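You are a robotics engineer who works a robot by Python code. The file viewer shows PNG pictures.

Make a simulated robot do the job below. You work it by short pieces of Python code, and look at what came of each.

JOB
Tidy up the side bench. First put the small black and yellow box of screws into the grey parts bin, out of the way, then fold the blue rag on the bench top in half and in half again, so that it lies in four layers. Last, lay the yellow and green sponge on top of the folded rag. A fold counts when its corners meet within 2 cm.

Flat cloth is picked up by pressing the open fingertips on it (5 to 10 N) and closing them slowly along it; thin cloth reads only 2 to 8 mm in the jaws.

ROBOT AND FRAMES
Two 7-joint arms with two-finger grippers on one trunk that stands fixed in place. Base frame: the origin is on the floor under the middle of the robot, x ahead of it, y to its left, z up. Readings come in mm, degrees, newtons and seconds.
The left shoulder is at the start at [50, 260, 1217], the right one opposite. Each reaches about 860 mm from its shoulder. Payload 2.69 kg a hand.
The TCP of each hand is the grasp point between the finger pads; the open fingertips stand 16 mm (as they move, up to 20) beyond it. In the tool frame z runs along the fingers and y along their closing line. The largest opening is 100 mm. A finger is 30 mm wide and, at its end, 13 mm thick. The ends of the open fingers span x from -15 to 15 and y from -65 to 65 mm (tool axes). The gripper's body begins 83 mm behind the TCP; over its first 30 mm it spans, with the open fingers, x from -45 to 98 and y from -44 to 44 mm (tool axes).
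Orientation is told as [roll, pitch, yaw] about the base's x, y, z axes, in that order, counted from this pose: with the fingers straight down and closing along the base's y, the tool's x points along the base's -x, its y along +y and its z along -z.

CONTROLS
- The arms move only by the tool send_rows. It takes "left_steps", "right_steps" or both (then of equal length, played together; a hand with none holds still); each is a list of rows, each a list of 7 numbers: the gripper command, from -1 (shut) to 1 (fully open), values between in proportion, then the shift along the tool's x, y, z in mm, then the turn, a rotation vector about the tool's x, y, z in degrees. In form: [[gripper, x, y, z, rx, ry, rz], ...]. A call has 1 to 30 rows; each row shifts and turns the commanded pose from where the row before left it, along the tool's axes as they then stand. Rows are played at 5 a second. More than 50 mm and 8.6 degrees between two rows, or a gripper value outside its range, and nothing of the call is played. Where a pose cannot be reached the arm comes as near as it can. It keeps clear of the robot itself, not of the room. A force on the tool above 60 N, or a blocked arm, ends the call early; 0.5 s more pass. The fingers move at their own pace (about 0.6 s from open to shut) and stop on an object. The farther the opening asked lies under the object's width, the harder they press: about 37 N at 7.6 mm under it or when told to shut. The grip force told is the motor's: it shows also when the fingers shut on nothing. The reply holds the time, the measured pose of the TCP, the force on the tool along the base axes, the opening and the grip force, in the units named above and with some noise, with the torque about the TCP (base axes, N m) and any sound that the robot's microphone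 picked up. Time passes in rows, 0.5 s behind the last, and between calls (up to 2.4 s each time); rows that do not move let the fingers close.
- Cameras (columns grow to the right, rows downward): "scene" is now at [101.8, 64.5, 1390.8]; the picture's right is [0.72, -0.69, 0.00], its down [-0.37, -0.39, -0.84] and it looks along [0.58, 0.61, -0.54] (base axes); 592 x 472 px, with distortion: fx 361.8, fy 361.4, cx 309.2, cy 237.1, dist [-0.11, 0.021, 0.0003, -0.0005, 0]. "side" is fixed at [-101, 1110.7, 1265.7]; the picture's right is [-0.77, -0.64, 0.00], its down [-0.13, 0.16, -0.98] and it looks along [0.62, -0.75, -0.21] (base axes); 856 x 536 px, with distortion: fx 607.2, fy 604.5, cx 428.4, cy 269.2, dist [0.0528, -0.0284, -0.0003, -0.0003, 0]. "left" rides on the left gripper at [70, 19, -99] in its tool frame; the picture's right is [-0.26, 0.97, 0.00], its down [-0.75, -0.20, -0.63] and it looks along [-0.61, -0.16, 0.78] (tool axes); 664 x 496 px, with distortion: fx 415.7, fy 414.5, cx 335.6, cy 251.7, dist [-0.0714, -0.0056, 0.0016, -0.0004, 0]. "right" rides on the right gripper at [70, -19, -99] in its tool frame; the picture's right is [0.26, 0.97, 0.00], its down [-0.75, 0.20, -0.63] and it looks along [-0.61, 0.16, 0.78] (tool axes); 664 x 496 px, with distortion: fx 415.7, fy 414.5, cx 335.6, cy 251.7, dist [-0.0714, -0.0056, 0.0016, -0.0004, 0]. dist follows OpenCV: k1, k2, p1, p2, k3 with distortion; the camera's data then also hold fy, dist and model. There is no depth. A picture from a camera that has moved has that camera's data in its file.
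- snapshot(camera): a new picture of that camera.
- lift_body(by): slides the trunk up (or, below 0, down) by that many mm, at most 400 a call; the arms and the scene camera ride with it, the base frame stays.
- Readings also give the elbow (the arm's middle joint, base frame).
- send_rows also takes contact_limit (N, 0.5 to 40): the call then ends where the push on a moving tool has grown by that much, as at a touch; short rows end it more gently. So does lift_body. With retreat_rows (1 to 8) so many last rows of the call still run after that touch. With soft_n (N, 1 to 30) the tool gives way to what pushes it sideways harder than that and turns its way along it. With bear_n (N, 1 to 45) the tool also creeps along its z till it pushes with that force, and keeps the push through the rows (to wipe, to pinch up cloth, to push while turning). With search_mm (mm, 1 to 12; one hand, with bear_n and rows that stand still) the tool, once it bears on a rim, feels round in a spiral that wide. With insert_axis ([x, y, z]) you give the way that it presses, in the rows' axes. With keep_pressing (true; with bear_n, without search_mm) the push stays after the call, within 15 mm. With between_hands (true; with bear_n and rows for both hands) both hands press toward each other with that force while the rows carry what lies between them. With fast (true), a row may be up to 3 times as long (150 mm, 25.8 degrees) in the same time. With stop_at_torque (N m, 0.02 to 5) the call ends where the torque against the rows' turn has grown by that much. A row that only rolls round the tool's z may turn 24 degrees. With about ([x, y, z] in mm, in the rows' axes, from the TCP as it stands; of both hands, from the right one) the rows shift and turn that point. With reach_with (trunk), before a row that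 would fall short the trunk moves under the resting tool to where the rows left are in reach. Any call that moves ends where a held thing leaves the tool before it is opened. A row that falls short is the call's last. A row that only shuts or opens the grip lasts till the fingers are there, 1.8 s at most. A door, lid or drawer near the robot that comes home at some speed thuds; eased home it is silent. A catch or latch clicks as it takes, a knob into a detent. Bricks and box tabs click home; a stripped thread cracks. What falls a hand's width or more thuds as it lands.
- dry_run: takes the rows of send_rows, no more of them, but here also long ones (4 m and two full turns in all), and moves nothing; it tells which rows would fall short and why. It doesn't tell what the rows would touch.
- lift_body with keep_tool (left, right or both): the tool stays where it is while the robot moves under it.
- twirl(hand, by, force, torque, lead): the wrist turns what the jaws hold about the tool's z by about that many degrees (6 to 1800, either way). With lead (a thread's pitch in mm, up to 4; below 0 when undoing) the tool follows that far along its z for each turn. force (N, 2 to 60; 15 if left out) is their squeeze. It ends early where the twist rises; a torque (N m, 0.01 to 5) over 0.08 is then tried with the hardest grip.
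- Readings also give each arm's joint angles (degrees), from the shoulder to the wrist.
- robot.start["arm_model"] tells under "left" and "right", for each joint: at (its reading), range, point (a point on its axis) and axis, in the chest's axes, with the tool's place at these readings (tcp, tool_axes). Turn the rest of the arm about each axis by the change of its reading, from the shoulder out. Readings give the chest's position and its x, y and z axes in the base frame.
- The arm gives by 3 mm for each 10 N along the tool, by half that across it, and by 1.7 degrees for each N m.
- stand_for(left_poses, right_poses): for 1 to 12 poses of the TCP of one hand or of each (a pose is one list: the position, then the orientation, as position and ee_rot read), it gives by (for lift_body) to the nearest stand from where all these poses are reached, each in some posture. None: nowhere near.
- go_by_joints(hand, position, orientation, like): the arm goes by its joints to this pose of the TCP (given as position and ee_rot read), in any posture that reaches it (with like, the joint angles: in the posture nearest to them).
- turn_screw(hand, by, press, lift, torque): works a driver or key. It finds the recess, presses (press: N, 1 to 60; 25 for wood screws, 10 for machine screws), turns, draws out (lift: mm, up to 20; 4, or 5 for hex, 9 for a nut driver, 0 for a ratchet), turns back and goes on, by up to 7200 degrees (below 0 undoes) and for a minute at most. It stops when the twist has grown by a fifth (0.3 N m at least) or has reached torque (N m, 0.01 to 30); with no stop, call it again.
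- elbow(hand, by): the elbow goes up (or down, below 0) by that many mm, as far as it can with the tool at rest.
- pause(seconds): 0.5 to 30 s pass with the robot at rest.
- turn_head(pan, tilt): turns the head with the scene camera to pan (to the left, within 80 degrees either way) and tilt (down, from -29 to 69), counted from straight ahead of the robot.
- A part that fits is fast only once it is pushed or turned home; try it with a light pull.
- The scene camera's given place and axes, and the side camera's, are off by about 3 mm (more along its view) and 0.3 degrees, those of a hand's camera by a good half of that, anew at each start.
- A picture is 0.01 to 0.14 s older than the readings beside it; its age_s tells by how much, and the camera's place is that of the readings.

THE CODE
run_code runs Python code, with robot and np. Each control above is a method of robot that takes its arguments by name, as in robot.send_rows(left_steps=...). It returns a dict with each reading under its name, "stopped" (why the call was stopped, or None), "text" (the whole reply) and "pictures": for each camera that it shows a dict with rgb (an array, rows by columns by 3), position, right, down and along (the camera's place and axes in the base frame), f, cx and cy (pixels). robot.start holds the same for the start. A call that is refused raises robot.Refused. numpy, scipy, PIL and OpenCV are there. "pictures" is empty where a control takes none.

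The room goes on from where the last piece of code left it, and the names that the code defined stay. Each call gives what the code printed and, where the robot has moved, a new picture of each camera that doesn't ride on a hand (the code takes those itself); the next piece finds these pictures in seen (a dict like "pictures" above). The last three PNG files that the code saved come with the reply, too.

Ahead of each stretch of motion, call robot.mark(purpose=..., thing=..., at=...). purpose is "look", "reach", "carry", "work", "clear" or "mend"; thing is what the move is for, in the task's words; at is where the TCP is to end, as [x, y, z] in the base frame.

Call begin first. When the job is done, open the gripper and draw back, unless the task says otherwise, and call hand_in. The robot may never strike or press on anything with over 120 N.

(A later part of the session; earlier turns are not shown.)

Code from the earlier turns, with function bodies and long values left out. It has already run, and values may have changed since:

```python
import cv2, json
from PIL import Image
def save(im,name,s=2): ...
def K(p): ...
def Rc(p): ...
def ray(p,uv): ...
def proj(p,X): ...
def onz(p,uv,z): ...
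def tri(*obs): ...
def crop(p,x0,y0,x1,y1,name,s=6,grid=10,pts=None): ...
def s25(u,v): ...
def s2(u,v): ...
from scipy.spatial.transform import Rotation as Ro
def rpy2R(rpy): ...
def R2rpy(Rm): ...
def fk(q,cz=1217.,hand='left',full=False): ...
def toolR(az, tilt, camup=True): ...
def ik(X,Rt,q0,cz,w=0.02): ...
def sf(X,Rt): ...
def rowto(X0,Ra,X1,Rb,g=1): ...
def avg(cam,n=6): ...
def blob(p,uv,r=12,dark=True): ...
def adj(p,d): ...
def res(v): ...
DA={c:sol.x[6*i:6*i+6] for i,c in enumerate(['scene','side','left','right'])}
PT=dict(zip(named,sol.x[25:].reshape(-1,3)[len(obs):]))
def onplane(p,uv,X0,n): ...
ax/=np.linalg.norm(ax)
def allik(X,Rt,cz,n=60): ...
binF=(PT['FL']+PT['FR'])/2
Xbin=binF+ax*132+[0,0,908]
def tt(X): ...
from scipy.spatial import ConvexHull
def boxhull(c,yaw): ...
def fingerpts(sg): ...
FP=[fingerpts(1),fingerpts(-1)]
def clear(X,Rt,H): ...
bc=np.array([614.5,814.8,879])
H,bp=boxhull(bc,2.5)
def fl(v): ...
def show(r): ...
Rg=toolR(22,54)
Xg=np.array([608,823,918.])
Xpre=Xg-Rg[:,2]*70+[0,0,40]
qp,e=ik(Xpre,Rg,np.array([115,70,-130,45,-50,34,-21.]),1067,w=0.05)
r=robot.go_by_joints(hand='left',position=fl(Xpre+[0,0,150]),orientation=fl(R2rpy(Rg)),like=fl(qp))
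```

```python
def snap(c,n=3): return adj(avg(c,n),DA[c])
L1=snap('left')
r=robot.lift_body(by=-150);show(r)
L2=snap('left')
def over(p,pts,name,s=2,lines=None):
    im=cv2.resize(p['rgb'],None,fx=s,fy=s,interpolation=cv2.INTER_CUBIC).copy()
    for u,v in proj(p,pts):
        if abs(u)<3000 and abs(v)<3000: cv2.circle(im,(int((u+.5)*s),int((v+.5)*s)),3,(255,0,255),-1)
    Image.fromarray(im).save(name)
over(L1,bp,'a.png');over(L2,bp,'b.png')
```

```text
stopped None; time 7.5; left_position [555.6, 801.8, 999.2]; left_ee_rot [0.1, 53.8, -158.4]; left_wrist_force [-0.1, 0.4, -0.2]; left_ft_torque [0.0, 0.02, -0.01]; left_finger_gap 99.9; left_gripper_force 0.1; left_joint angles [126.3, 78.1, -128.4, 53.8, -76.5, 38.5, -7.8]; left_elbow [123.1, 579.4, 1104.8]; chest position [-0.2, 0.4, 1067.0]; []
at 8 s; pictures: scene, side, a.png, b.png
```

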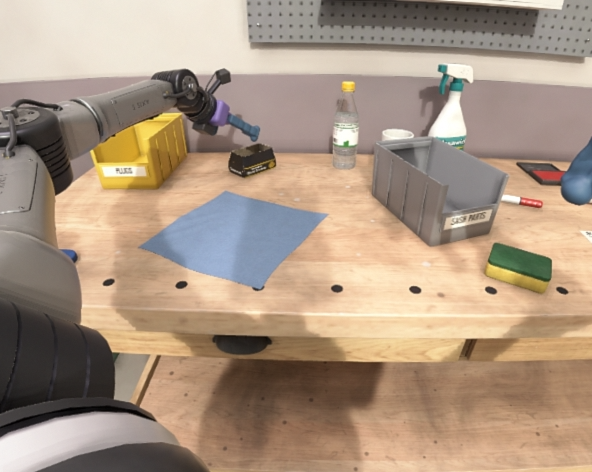

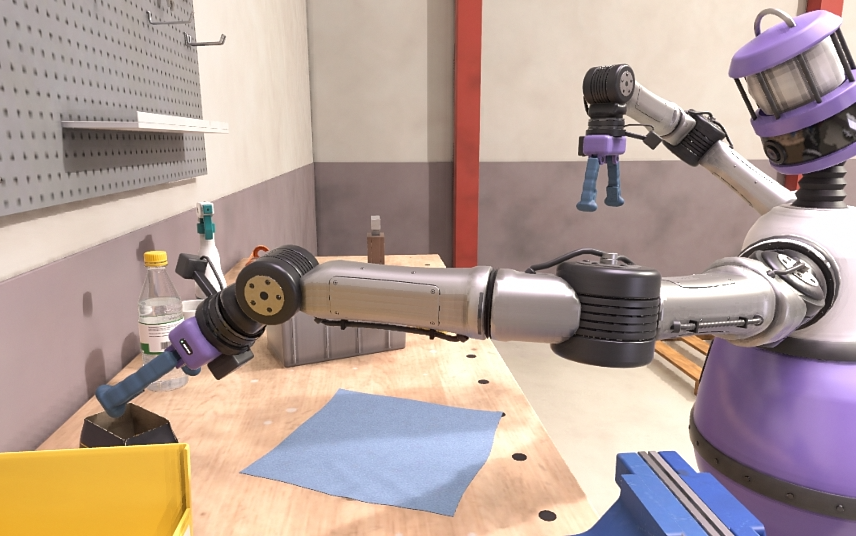

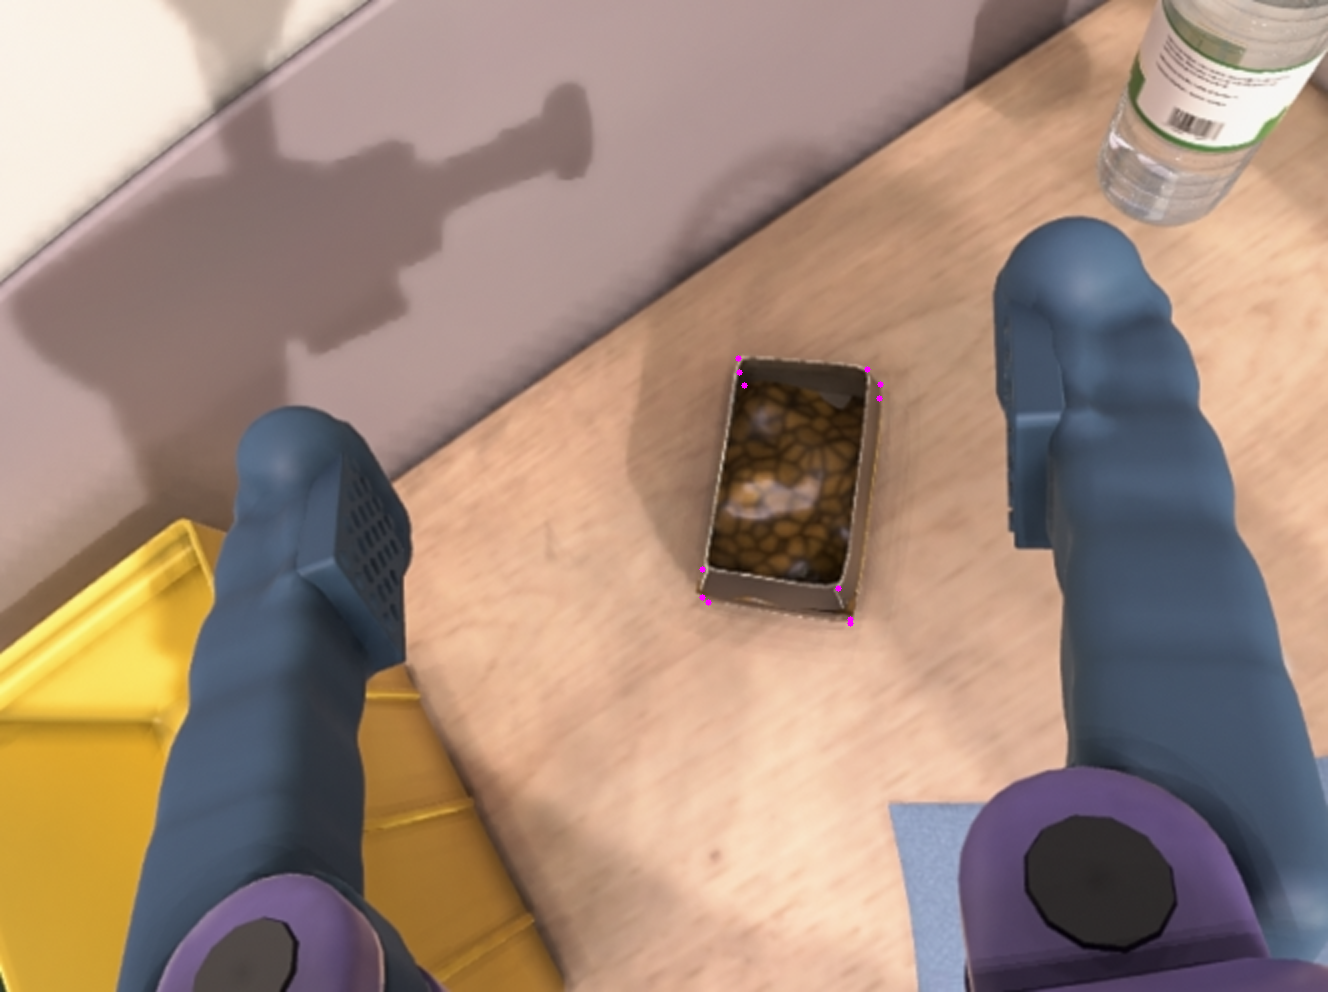

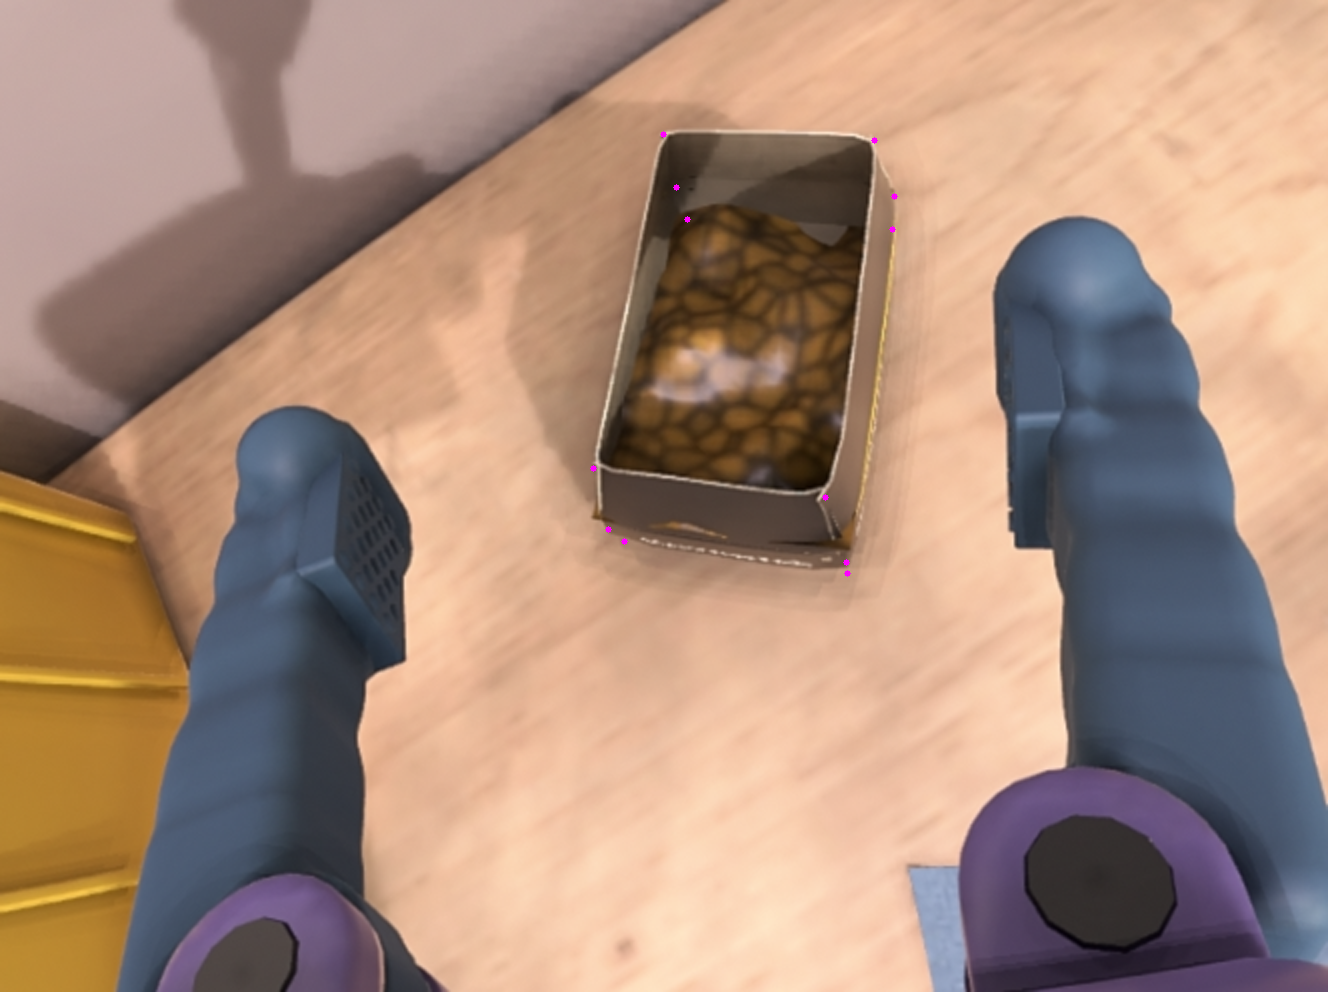

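```python
from scipy.spatial.transform import Slerp
CX,CR=Xpre.copy(),Rg.copy()
def mkrows(poses,X=None,Rm=None):
    X=CX if X is None else X;Rm=CR if Rm is None else Rm;rows=[]
    for g,X1,R1 in poses:
        rows.append(rowto(X,Rm,X1,R1,g));X,Rm=np.array(X1,float),R1
    return rows
def go(poses,**kw):
    global CX,CR,last
    r=robot.send_rows(left_steps=mkrows(poses),**kw);last=r
    if r['stopped'] is None and not any(k in kw for k in ('bear_n','soft_n')): CX,CR=np.array(poses[-1][1],float),poses[-1][2]
    else: CX,CR=np.array(r['left_position']),rpy2R(r['left_ee_rot'])
    show(r);return r
def dry(poses): print(robot.dry_run(left_steps=mkrows(poses))['text'])
def ease(n): 
    t=np.arange(1,n+1)/n;return t*t*(3-2*t)
def bez(ps,t):
    ps=[np.array(p,float) for p in ps]
    while len(ps)>1: ps=[a+(b-a)*t for a,b in zip(ps[:-1],ps[1:])]
    return ps[0]
def rint(Ra_,Rb_,t): return Ra_@Ro.from_rotvec(Ro.from_matrix(Ra_.T@Rb_).as_rotvec()*t).as_matrix()
bc=np.array([615.5,815,879]);H,bp=boxhull(bc,2.5)
Xg=np.array([608.5,823,918.])
path=[(1,bez([CX,Xg+[-12,-3,45],Xg],t),Rg) for t in ease(10)]
for g,X,Rt in path: print(X,np.round(clear(X,Rt,H),1))
dry(path)
```

```text
[557.8 802.8 997.1] [45.9 45.9]
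[563.7 805.4 991.5] [40.3 40.3]
[571.9 808.9 983.1] [31.9 31.9]
[580.8 812.7 972.6] [24.1 23.4]
[589.2 816.2 960.8] [18.5 21.3]
[596.5 819.  948.6] [13.9 16.6]
[602. 821. 937.] [10.4 12.8]
[605.7 822.2 927.3] [7.9 7.7]
[607.8 822.8 920.5] [6.4 6.2]
[608.5 823.  918. ] [5.8 5.3]
every row is in reach
at 8 s; pictures: scene, side
```

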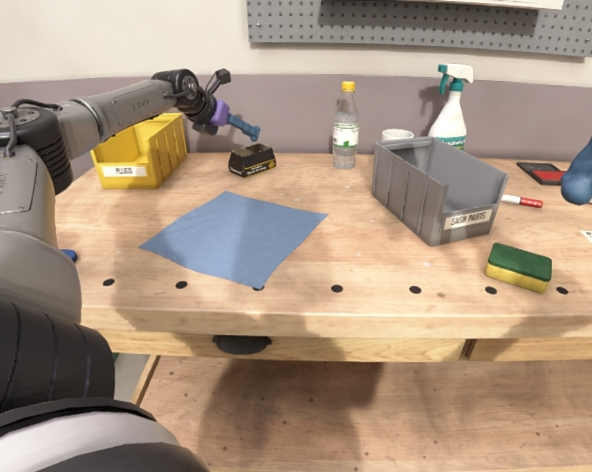

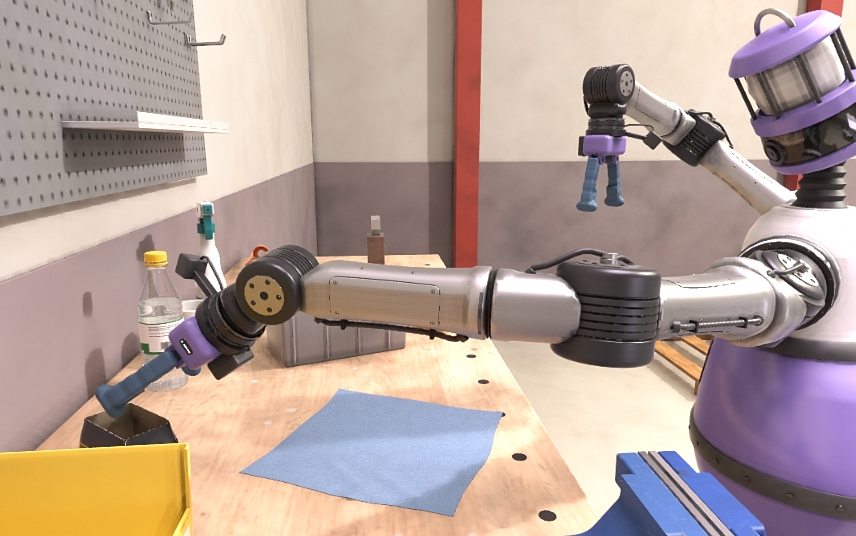

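```python
r=go(path)
L3=snap('left',1)
if r['stopped'] is None and np.linalg.norm(r['left_wrist_force'])<3:
    r=go([(g,Xg,Rg) for g in (0.85,0.7,0.55,0.42,0.3,0.18,0.05,0.0)])
L4=snap('left',1)
over(L3,bp,'a.png',1.5);over(L4,bp,'b.png',1.5)
```

```text
stopped None; time 10.0; left_position [609.1, 823.0, 917.8]; left_ee_rot [0.0, 54.0, -157.9]; left_wrist_force [0.3, -1.0, -0.6]; left_ft_torque [-0.01, -0.01, -0.02]; left_finger_gap 99.9; left_gripper_force 0.1; left_joint angles [92.9, 61.6, -113.0, 23.1, -43.8, 33.7, -33.5]; left_elbow [223.4, 542.2, 1068.4]; chest position [-0.2, 0.3, 1067.0]; ["left joints allow a turn about the tool's z of: [140.0, -210.0]"]
stopped None; time 12.6; left_position [608.1, 822.5, 921.8]; left_ee_rot [1.1, 54.5, -157.6]; left_wrist_force [0.2, -0.7, 5.2]; left_ft_torque [-0.29, -0.42, -0.22]; left_finger_gap 74.1; left_gripper_force 33.9; left_joint angles [93.1, 62.1, -112.4, 23.5, -43.5, 33.9, -34.0]; left_elbow [222.4, 544.1, 1071.0]; chest position [-0.6, -0.1, 1067.0]; ["left joints allow a turn about the tool's z of: [140.0, -210.0]"]
at 13 s; pictures: scene, side, a.png, b.png
```

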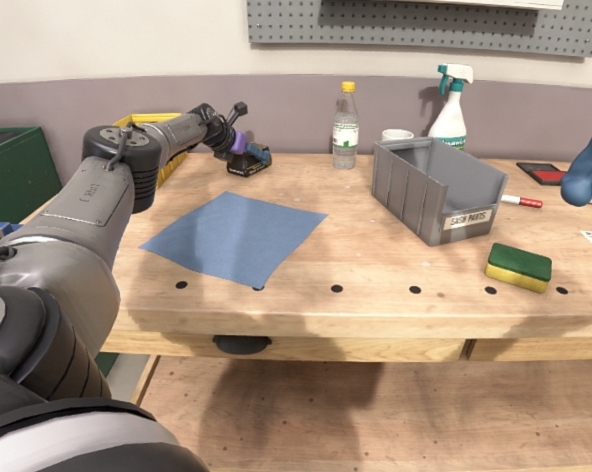

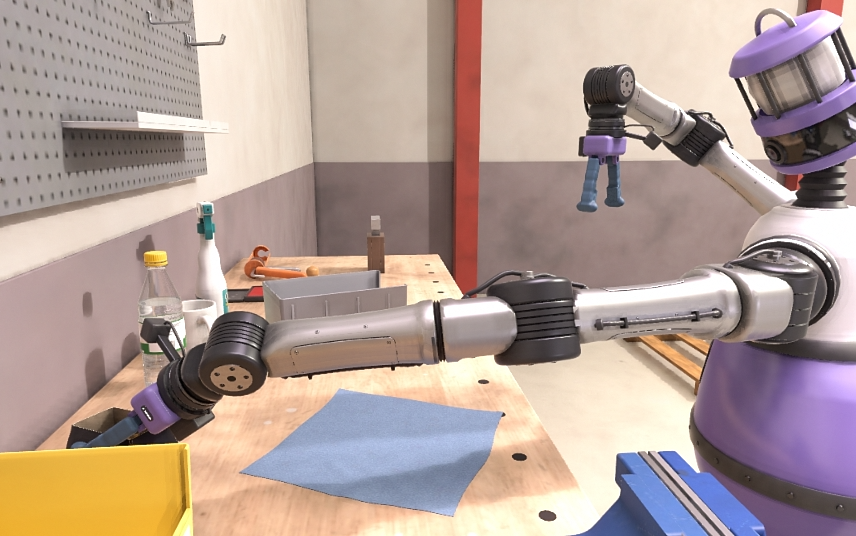

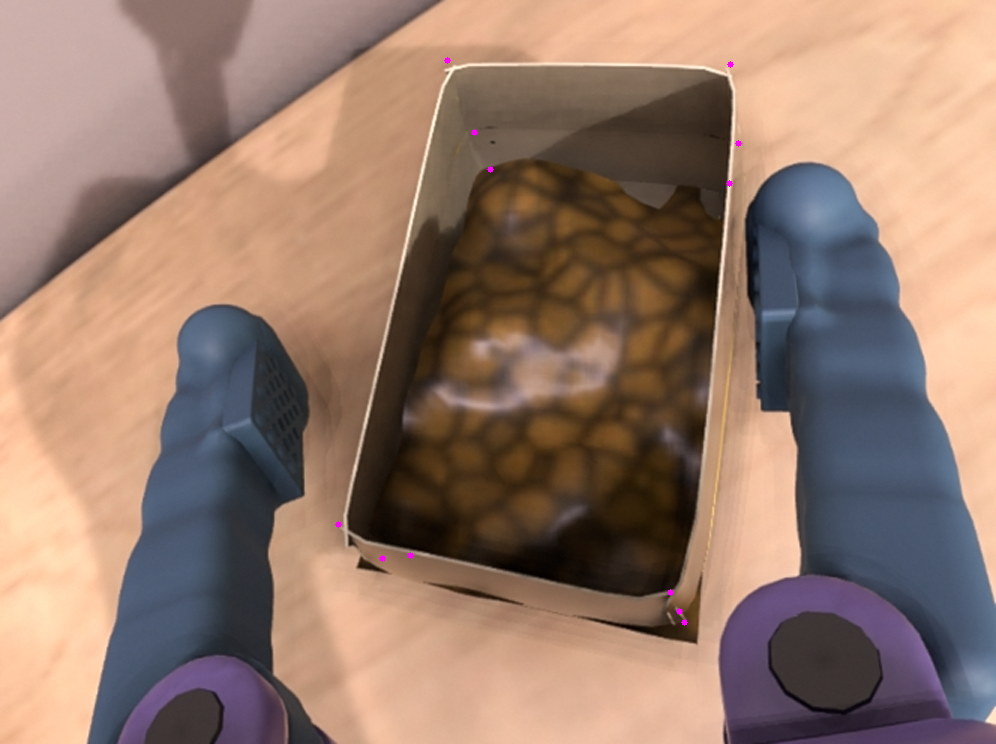

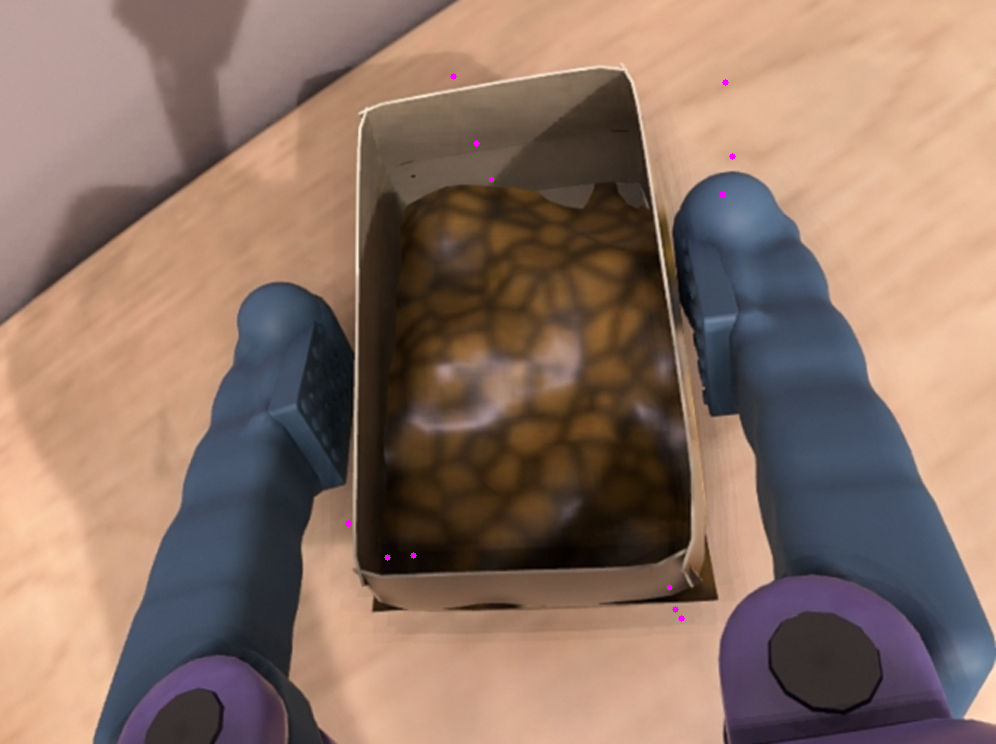

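```python
robot.mark(purpose='carry',thing='small black and yellow box of screws',at=fl(Xbin+[0,0,14]))
X1=Xg+[-10,-10,35]
r=go([(0.0,Xg+(X1-Xg)*t,Rg) for t in ease(6)])
L5=snap('left',1);over(L5,bp,'a.png',1.5)
S5=snap('scene');crop(S5,205,115,295,190,'b.png',10)
D5=snap('side');crop(D5,40,340,240,460,'c.png',6)
```

```text
stopped None; time 14.8; left_position [600.2, 811.1, 952.3]; left_ee_rot [0.3, 53.9, -157.7]; left_wrist_force [0.2, -0.6, -5.9]; left_ft_torque [-0.02, 0.02, 0.02]; left_finger_gap 73.5; left_gripper_force 32.6; left_joint angles [105.7, 67.7, -120.9, 36.9, -56.5, 32.8, -20.8]; left_elbow [188.6, 560.1, 1095.0]; chest position [0.2, -0.0, 1068.5]; ["left joints allow a turn about the tool's z of: [150.0, -200.0]"]
at 15 s; pictures: scene, side, a.png, b.png, c.png
```

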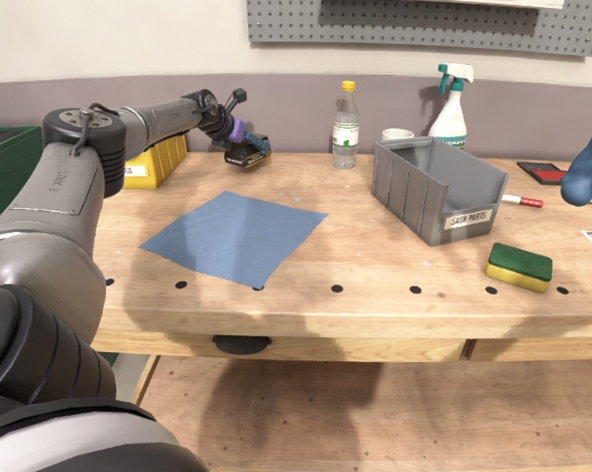

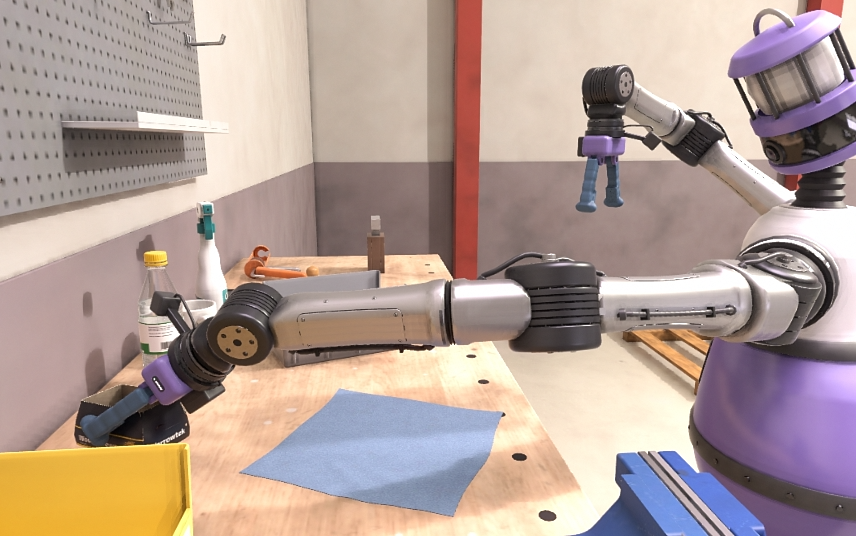

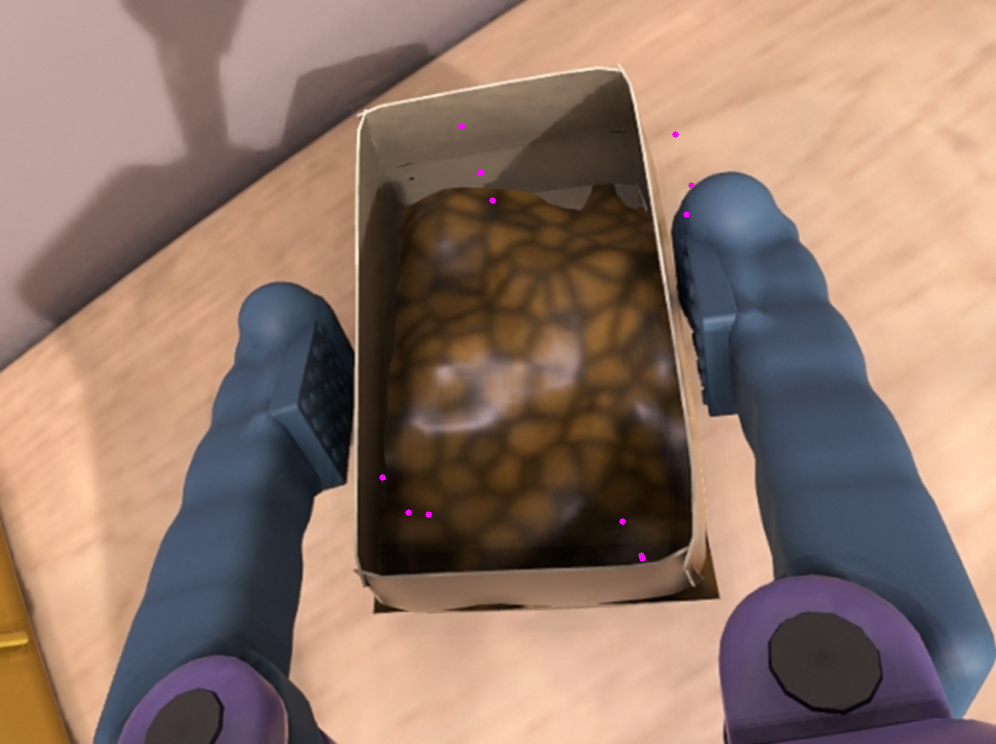

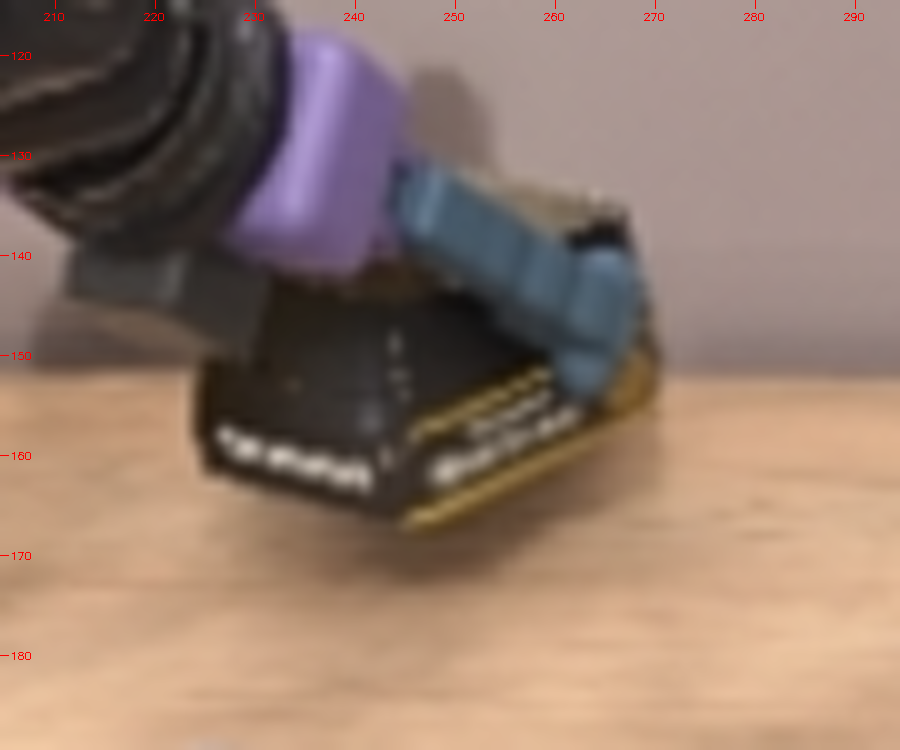

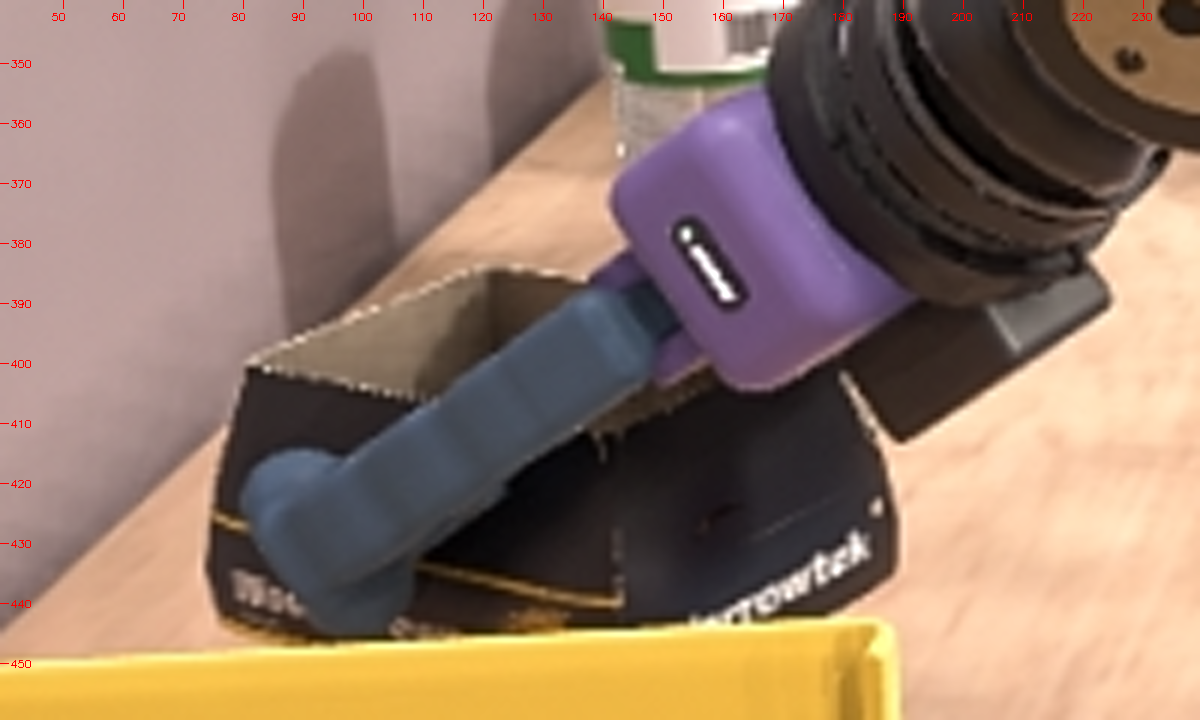

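```python
Rb=toolR(65.3,54)
Xbin=binF+ax*135+[0,0,922]
Xab=binF+ax*118+[0,0,1060]
ts=ease(22)
path=[(0.0,bez([CX,[585,790,1090],[640,430,1130],Xab],t),rint(Rg,Rb,t)) for t in ts]
for g,X,Rt in path[::2]:
    w=X-205*Rt[:,2];print(X,np.linalg.norm(w-[50,260,1067]).round(0))
dry(path+[(0.0,Xbin,Rb)])
```

```text
[598.3 812.5 955.5] 629.0
[597.  807.  973.1] 622.0
[ 596.7  787.9 1002. ] 605.0
[ 600.2  747.4 1034.5] 579.0
[ 609.8  684.2 1063.6] 549.0
[ 626.3  605.9 1084.1] 530.0
[ 648.7  525.9 1093.3] 531.0
[ 674.8  457.9 1091.5] 553.0
[ 700.7  410.7 1081.9] 583.0
[ 722.2  385.2 1069.8] 610.0
[ 734.9  375.6 1061.3] 626.0
every row is in reach
at 15 s; pictures: scene, side
```

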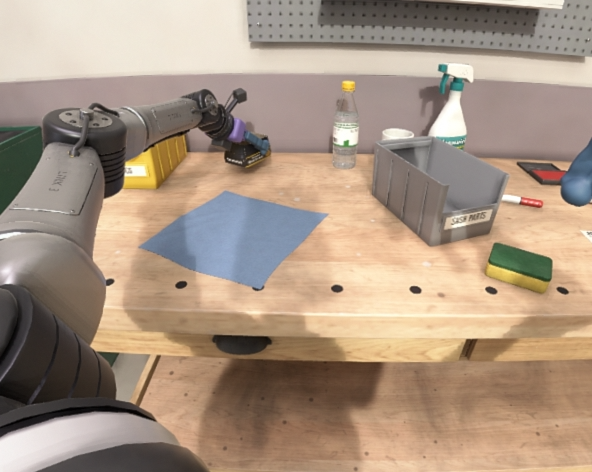

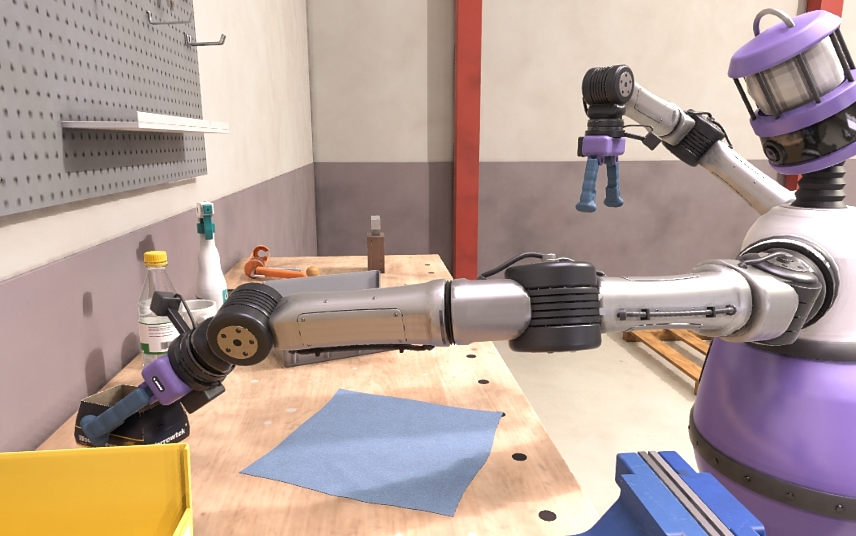

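```python
robot.mark(purpose='carry',thing='small black and yellow box of screws',at=fl(Xbin))
r=go(path)
L6=snap('left',1)
def seg(a,b,n=12): return [a+(b-a)*t for t in np.linspace(0,1,n)]
rim=np.array(seg(PT['FL'],PT['BL'])+seg(PT['BL'],PT['BR'])+seg(PT['BR'],PT['FR']))
over(L6,rim,'a.png',1.5)
```

```text
stopped None; time 19.6; left_position [734.4, 375.0, 1060.8]; left_ee_rot [-0.4, 54.0, -114.8]; left_wrist_force [0.7, -0.5, -5.3]; left_ft_torque [-0.02, 0.0, 0.02]; left_finger_gap 73.5; left_gripper_force 32.5; left_joint angles [109.2, 13.3, -117.9, 38.0, -114.4, 87.3, 86.4]; left_elbow [360.2, 317.8, 1163.4]; chest position [0.3, 1.0, 1067.0]; ["left joints allow a turn about the tool's z of: [260.0, -90.0]"]
at 20 s; pictures: scene, side, a.png
```

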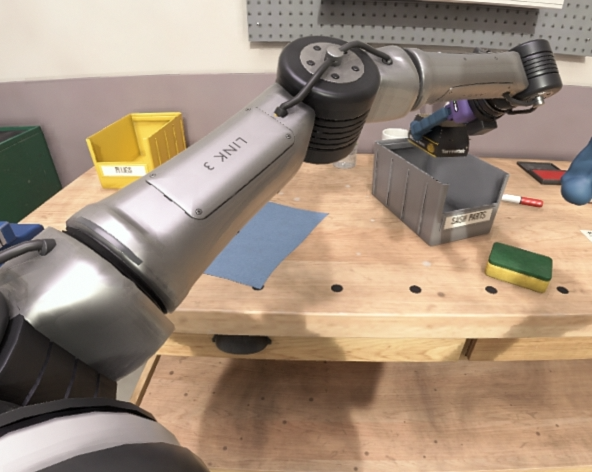

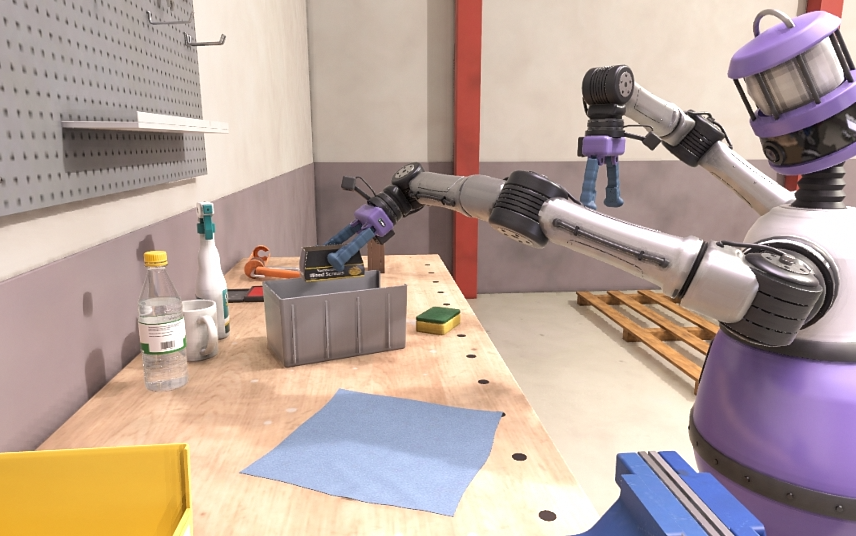

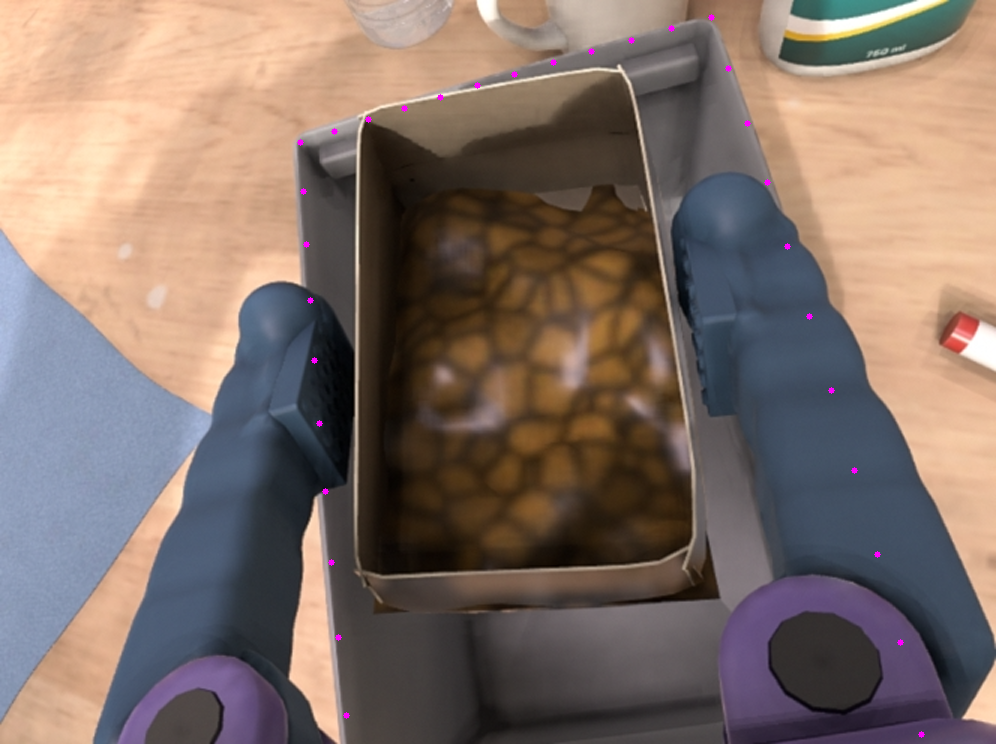

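```python
Xm=Xbin+[0,0,22]
r=go([(0.0,bez([CX,Xbin+[0,0,95],Xm],t),Rb) for t in ease(10)])
if r['stopped'] is None and abs(r['left_wrist_force'][2]+5.6)<2.5:
    r=go([(0.0,Xm+[0,0,-3*i],Rb) for i in range(1,10)],contact_limit=5)
L7=snap('left',1);over(L7,rim,'a.png',1.5)
S7=snap('scene');crop(S7,360,90,560,260,'b.png',6)
```

```text
stopped None; time 22.0; left_position [745.8, 388.6, 944.8]; left_ee_rot [-0.3, 54.0, -114.8]; left_wrist_force [-0.1, 0.4, -5.7]; left_ft_torque [-0.01, 0.0, 0.0]; left_finger_gap 73.5; left_gripper_force 32.3; left_joint angles [99.3, 15.0, -119.7, 39.3, -117.8, 80.4, 94.7]; left_elbow [371.9, 332.1, 1109.7]; chest position [0.3, 1.1, 1067.0]; ["left joints allow a turn about the tool's z of: [260.0, -80.0]"]
stopped stopped in row 9 (left hand): the force on the tool changed by as much as was asked; the commanded pose now lies on the row's line, as far along as the tool got; time 24.3; left_position [744.7, 389.9, 925.4]; left_ee_rot [0.9, 54.5, -114.0]; left_wrist_force [0.8, 1.2, -1.5]; left_ft_torque [0.1, -0.18, 0.04]; left_finger_gap 73.5; left_gripper_force 32.4; left_joint angles [98.0, 15.4, -120.1, 40.6, -119.0, 79.5, 97.5]; left_elbow [372.7, 331.6, 1099.5]; chest position [-0.0, 1.0, 1067.0]; ["left joints allow a turn about the tool's z of: [270.0, -80.0]", "stopped in row 9 (left hand): the force on the tool changed by as much as was asked; the commanded pose now lies on the row's line, as far along as the tool got"]
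at 24 s; pictures: scene, side, a.png, b.png
```

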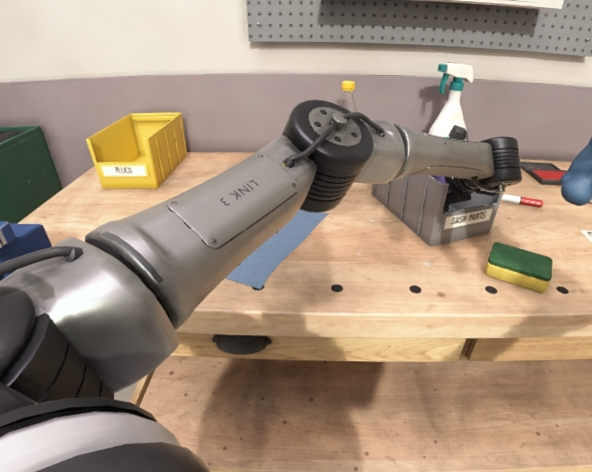

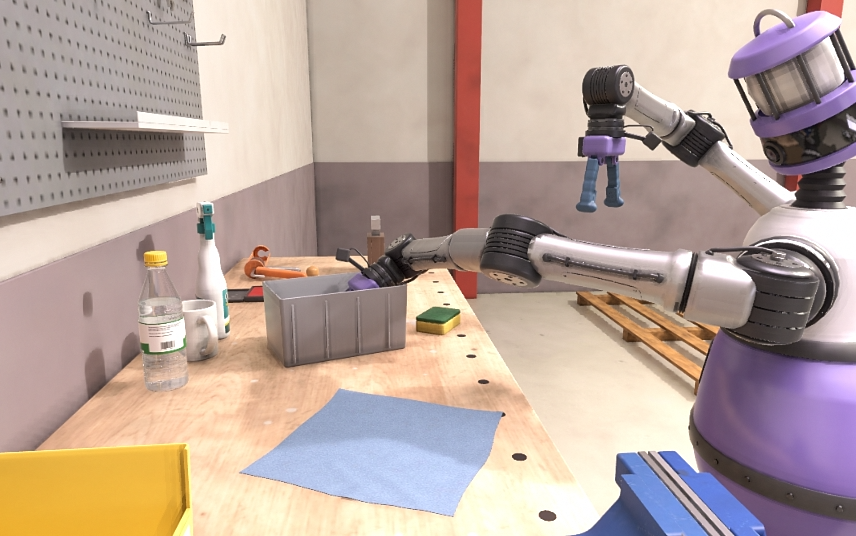

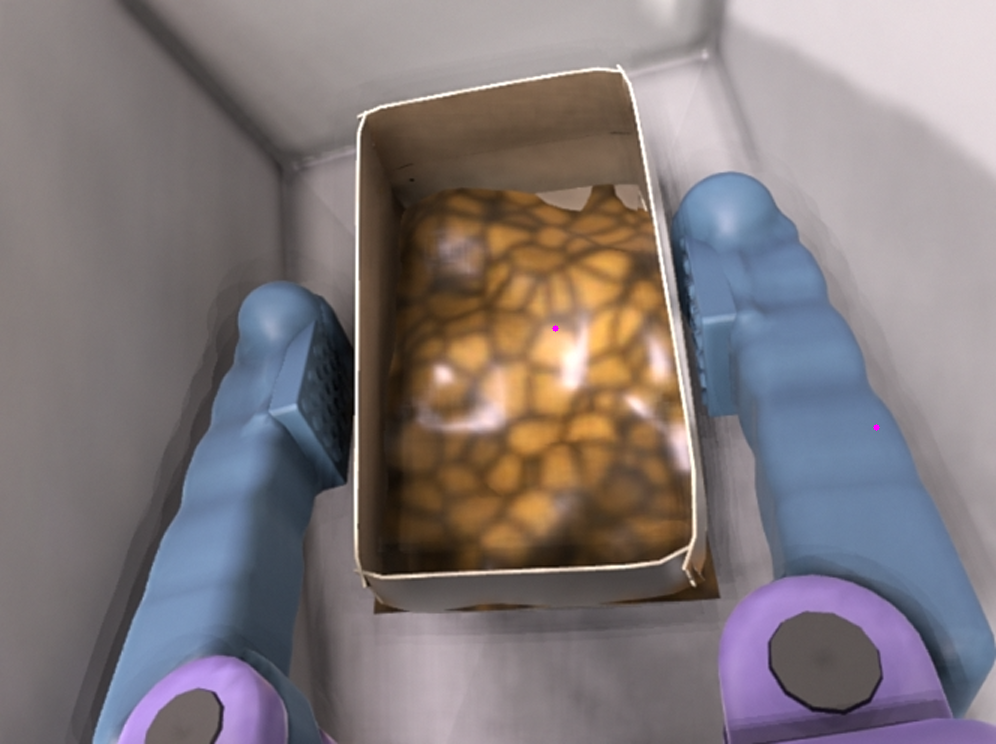

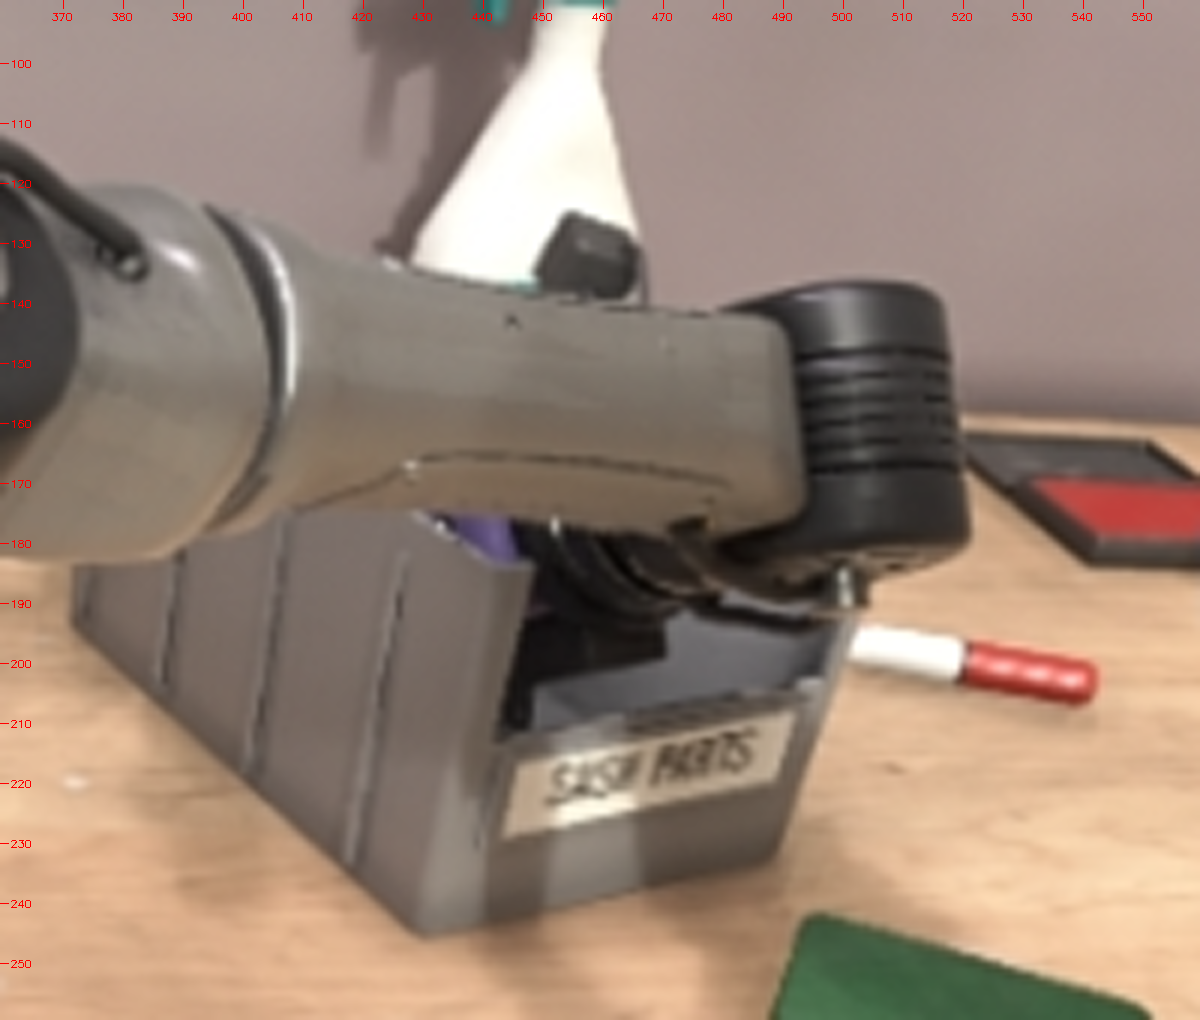

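```python
# commanded pose lies on the row's line
CR=Rb;CX=np.array([Xbin[0],Xbin[1],920.5])
Xo=binF+ax*110+[0,0,1055]
robot.mark(purpose='clear',thing='small black and yellow box of screws',at=fl(Xo))
r=go([(0.5,CX,Rb),(0.65,CX,Rb),(0.78,CX,Rb)])
L8=snap('left',1);over(L8,rim,'a.png',1.5)
if r['left_gripper_force']<3 and np.linalg.norm(r['left_wrist_force'])<3:
    r=go([(0.78,bez([CX,CX+[0,0,70],Xo],t),Rb) for t in ease(9)])
    L9=snap('left',1);over(L9,rim,'b.png',1.5)
```

```text
stopped None; time 25.8; left_position [744.7, 390.3, 924.9]; left_ee_rot [-0.3, 53.8, -114.8]; left_wrist_force [1.0, 0.9, -0.2]; left_ft_torque [0.01, 0.01, -0.02]; left_finger_gap 89.0; left_gripper_force 0.1; left_joint angles [97.7, 15.1, -119.8, 39.4, -118.3, 79.5, 96.1]; left_elbow [373.7, 329.6, 1099.8]; chest position [0.3, 1.2, 1067.0]; ["left joints allow a turn about the tool's z of: [270.0, -80.0]"]
stopped None; time 28.0; left_position [733.3, 368.3, 1060.2]; left_ee_rot [-0.3, 53.8, -114.8]; left_wrist_force [-0.4, 0.2, -0.4]; left_ft_torque [-0.01, -0.01, -0.04]; left_finger_gap 89.0; left_gripper_force 0.0; left_joint angles [108.9, 13.1, -116.4, 38.5, -115.4, 88.3, 86.8]; left_elbow [361.5, 316.9, 1165.7]; chest position [0.3, 1.2, 1067.0]; ["left joints allow a turn about the tool's z of: [260.0, -90.0]"]
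at 28 s; pictures: scene, side, a.png, b.png
```

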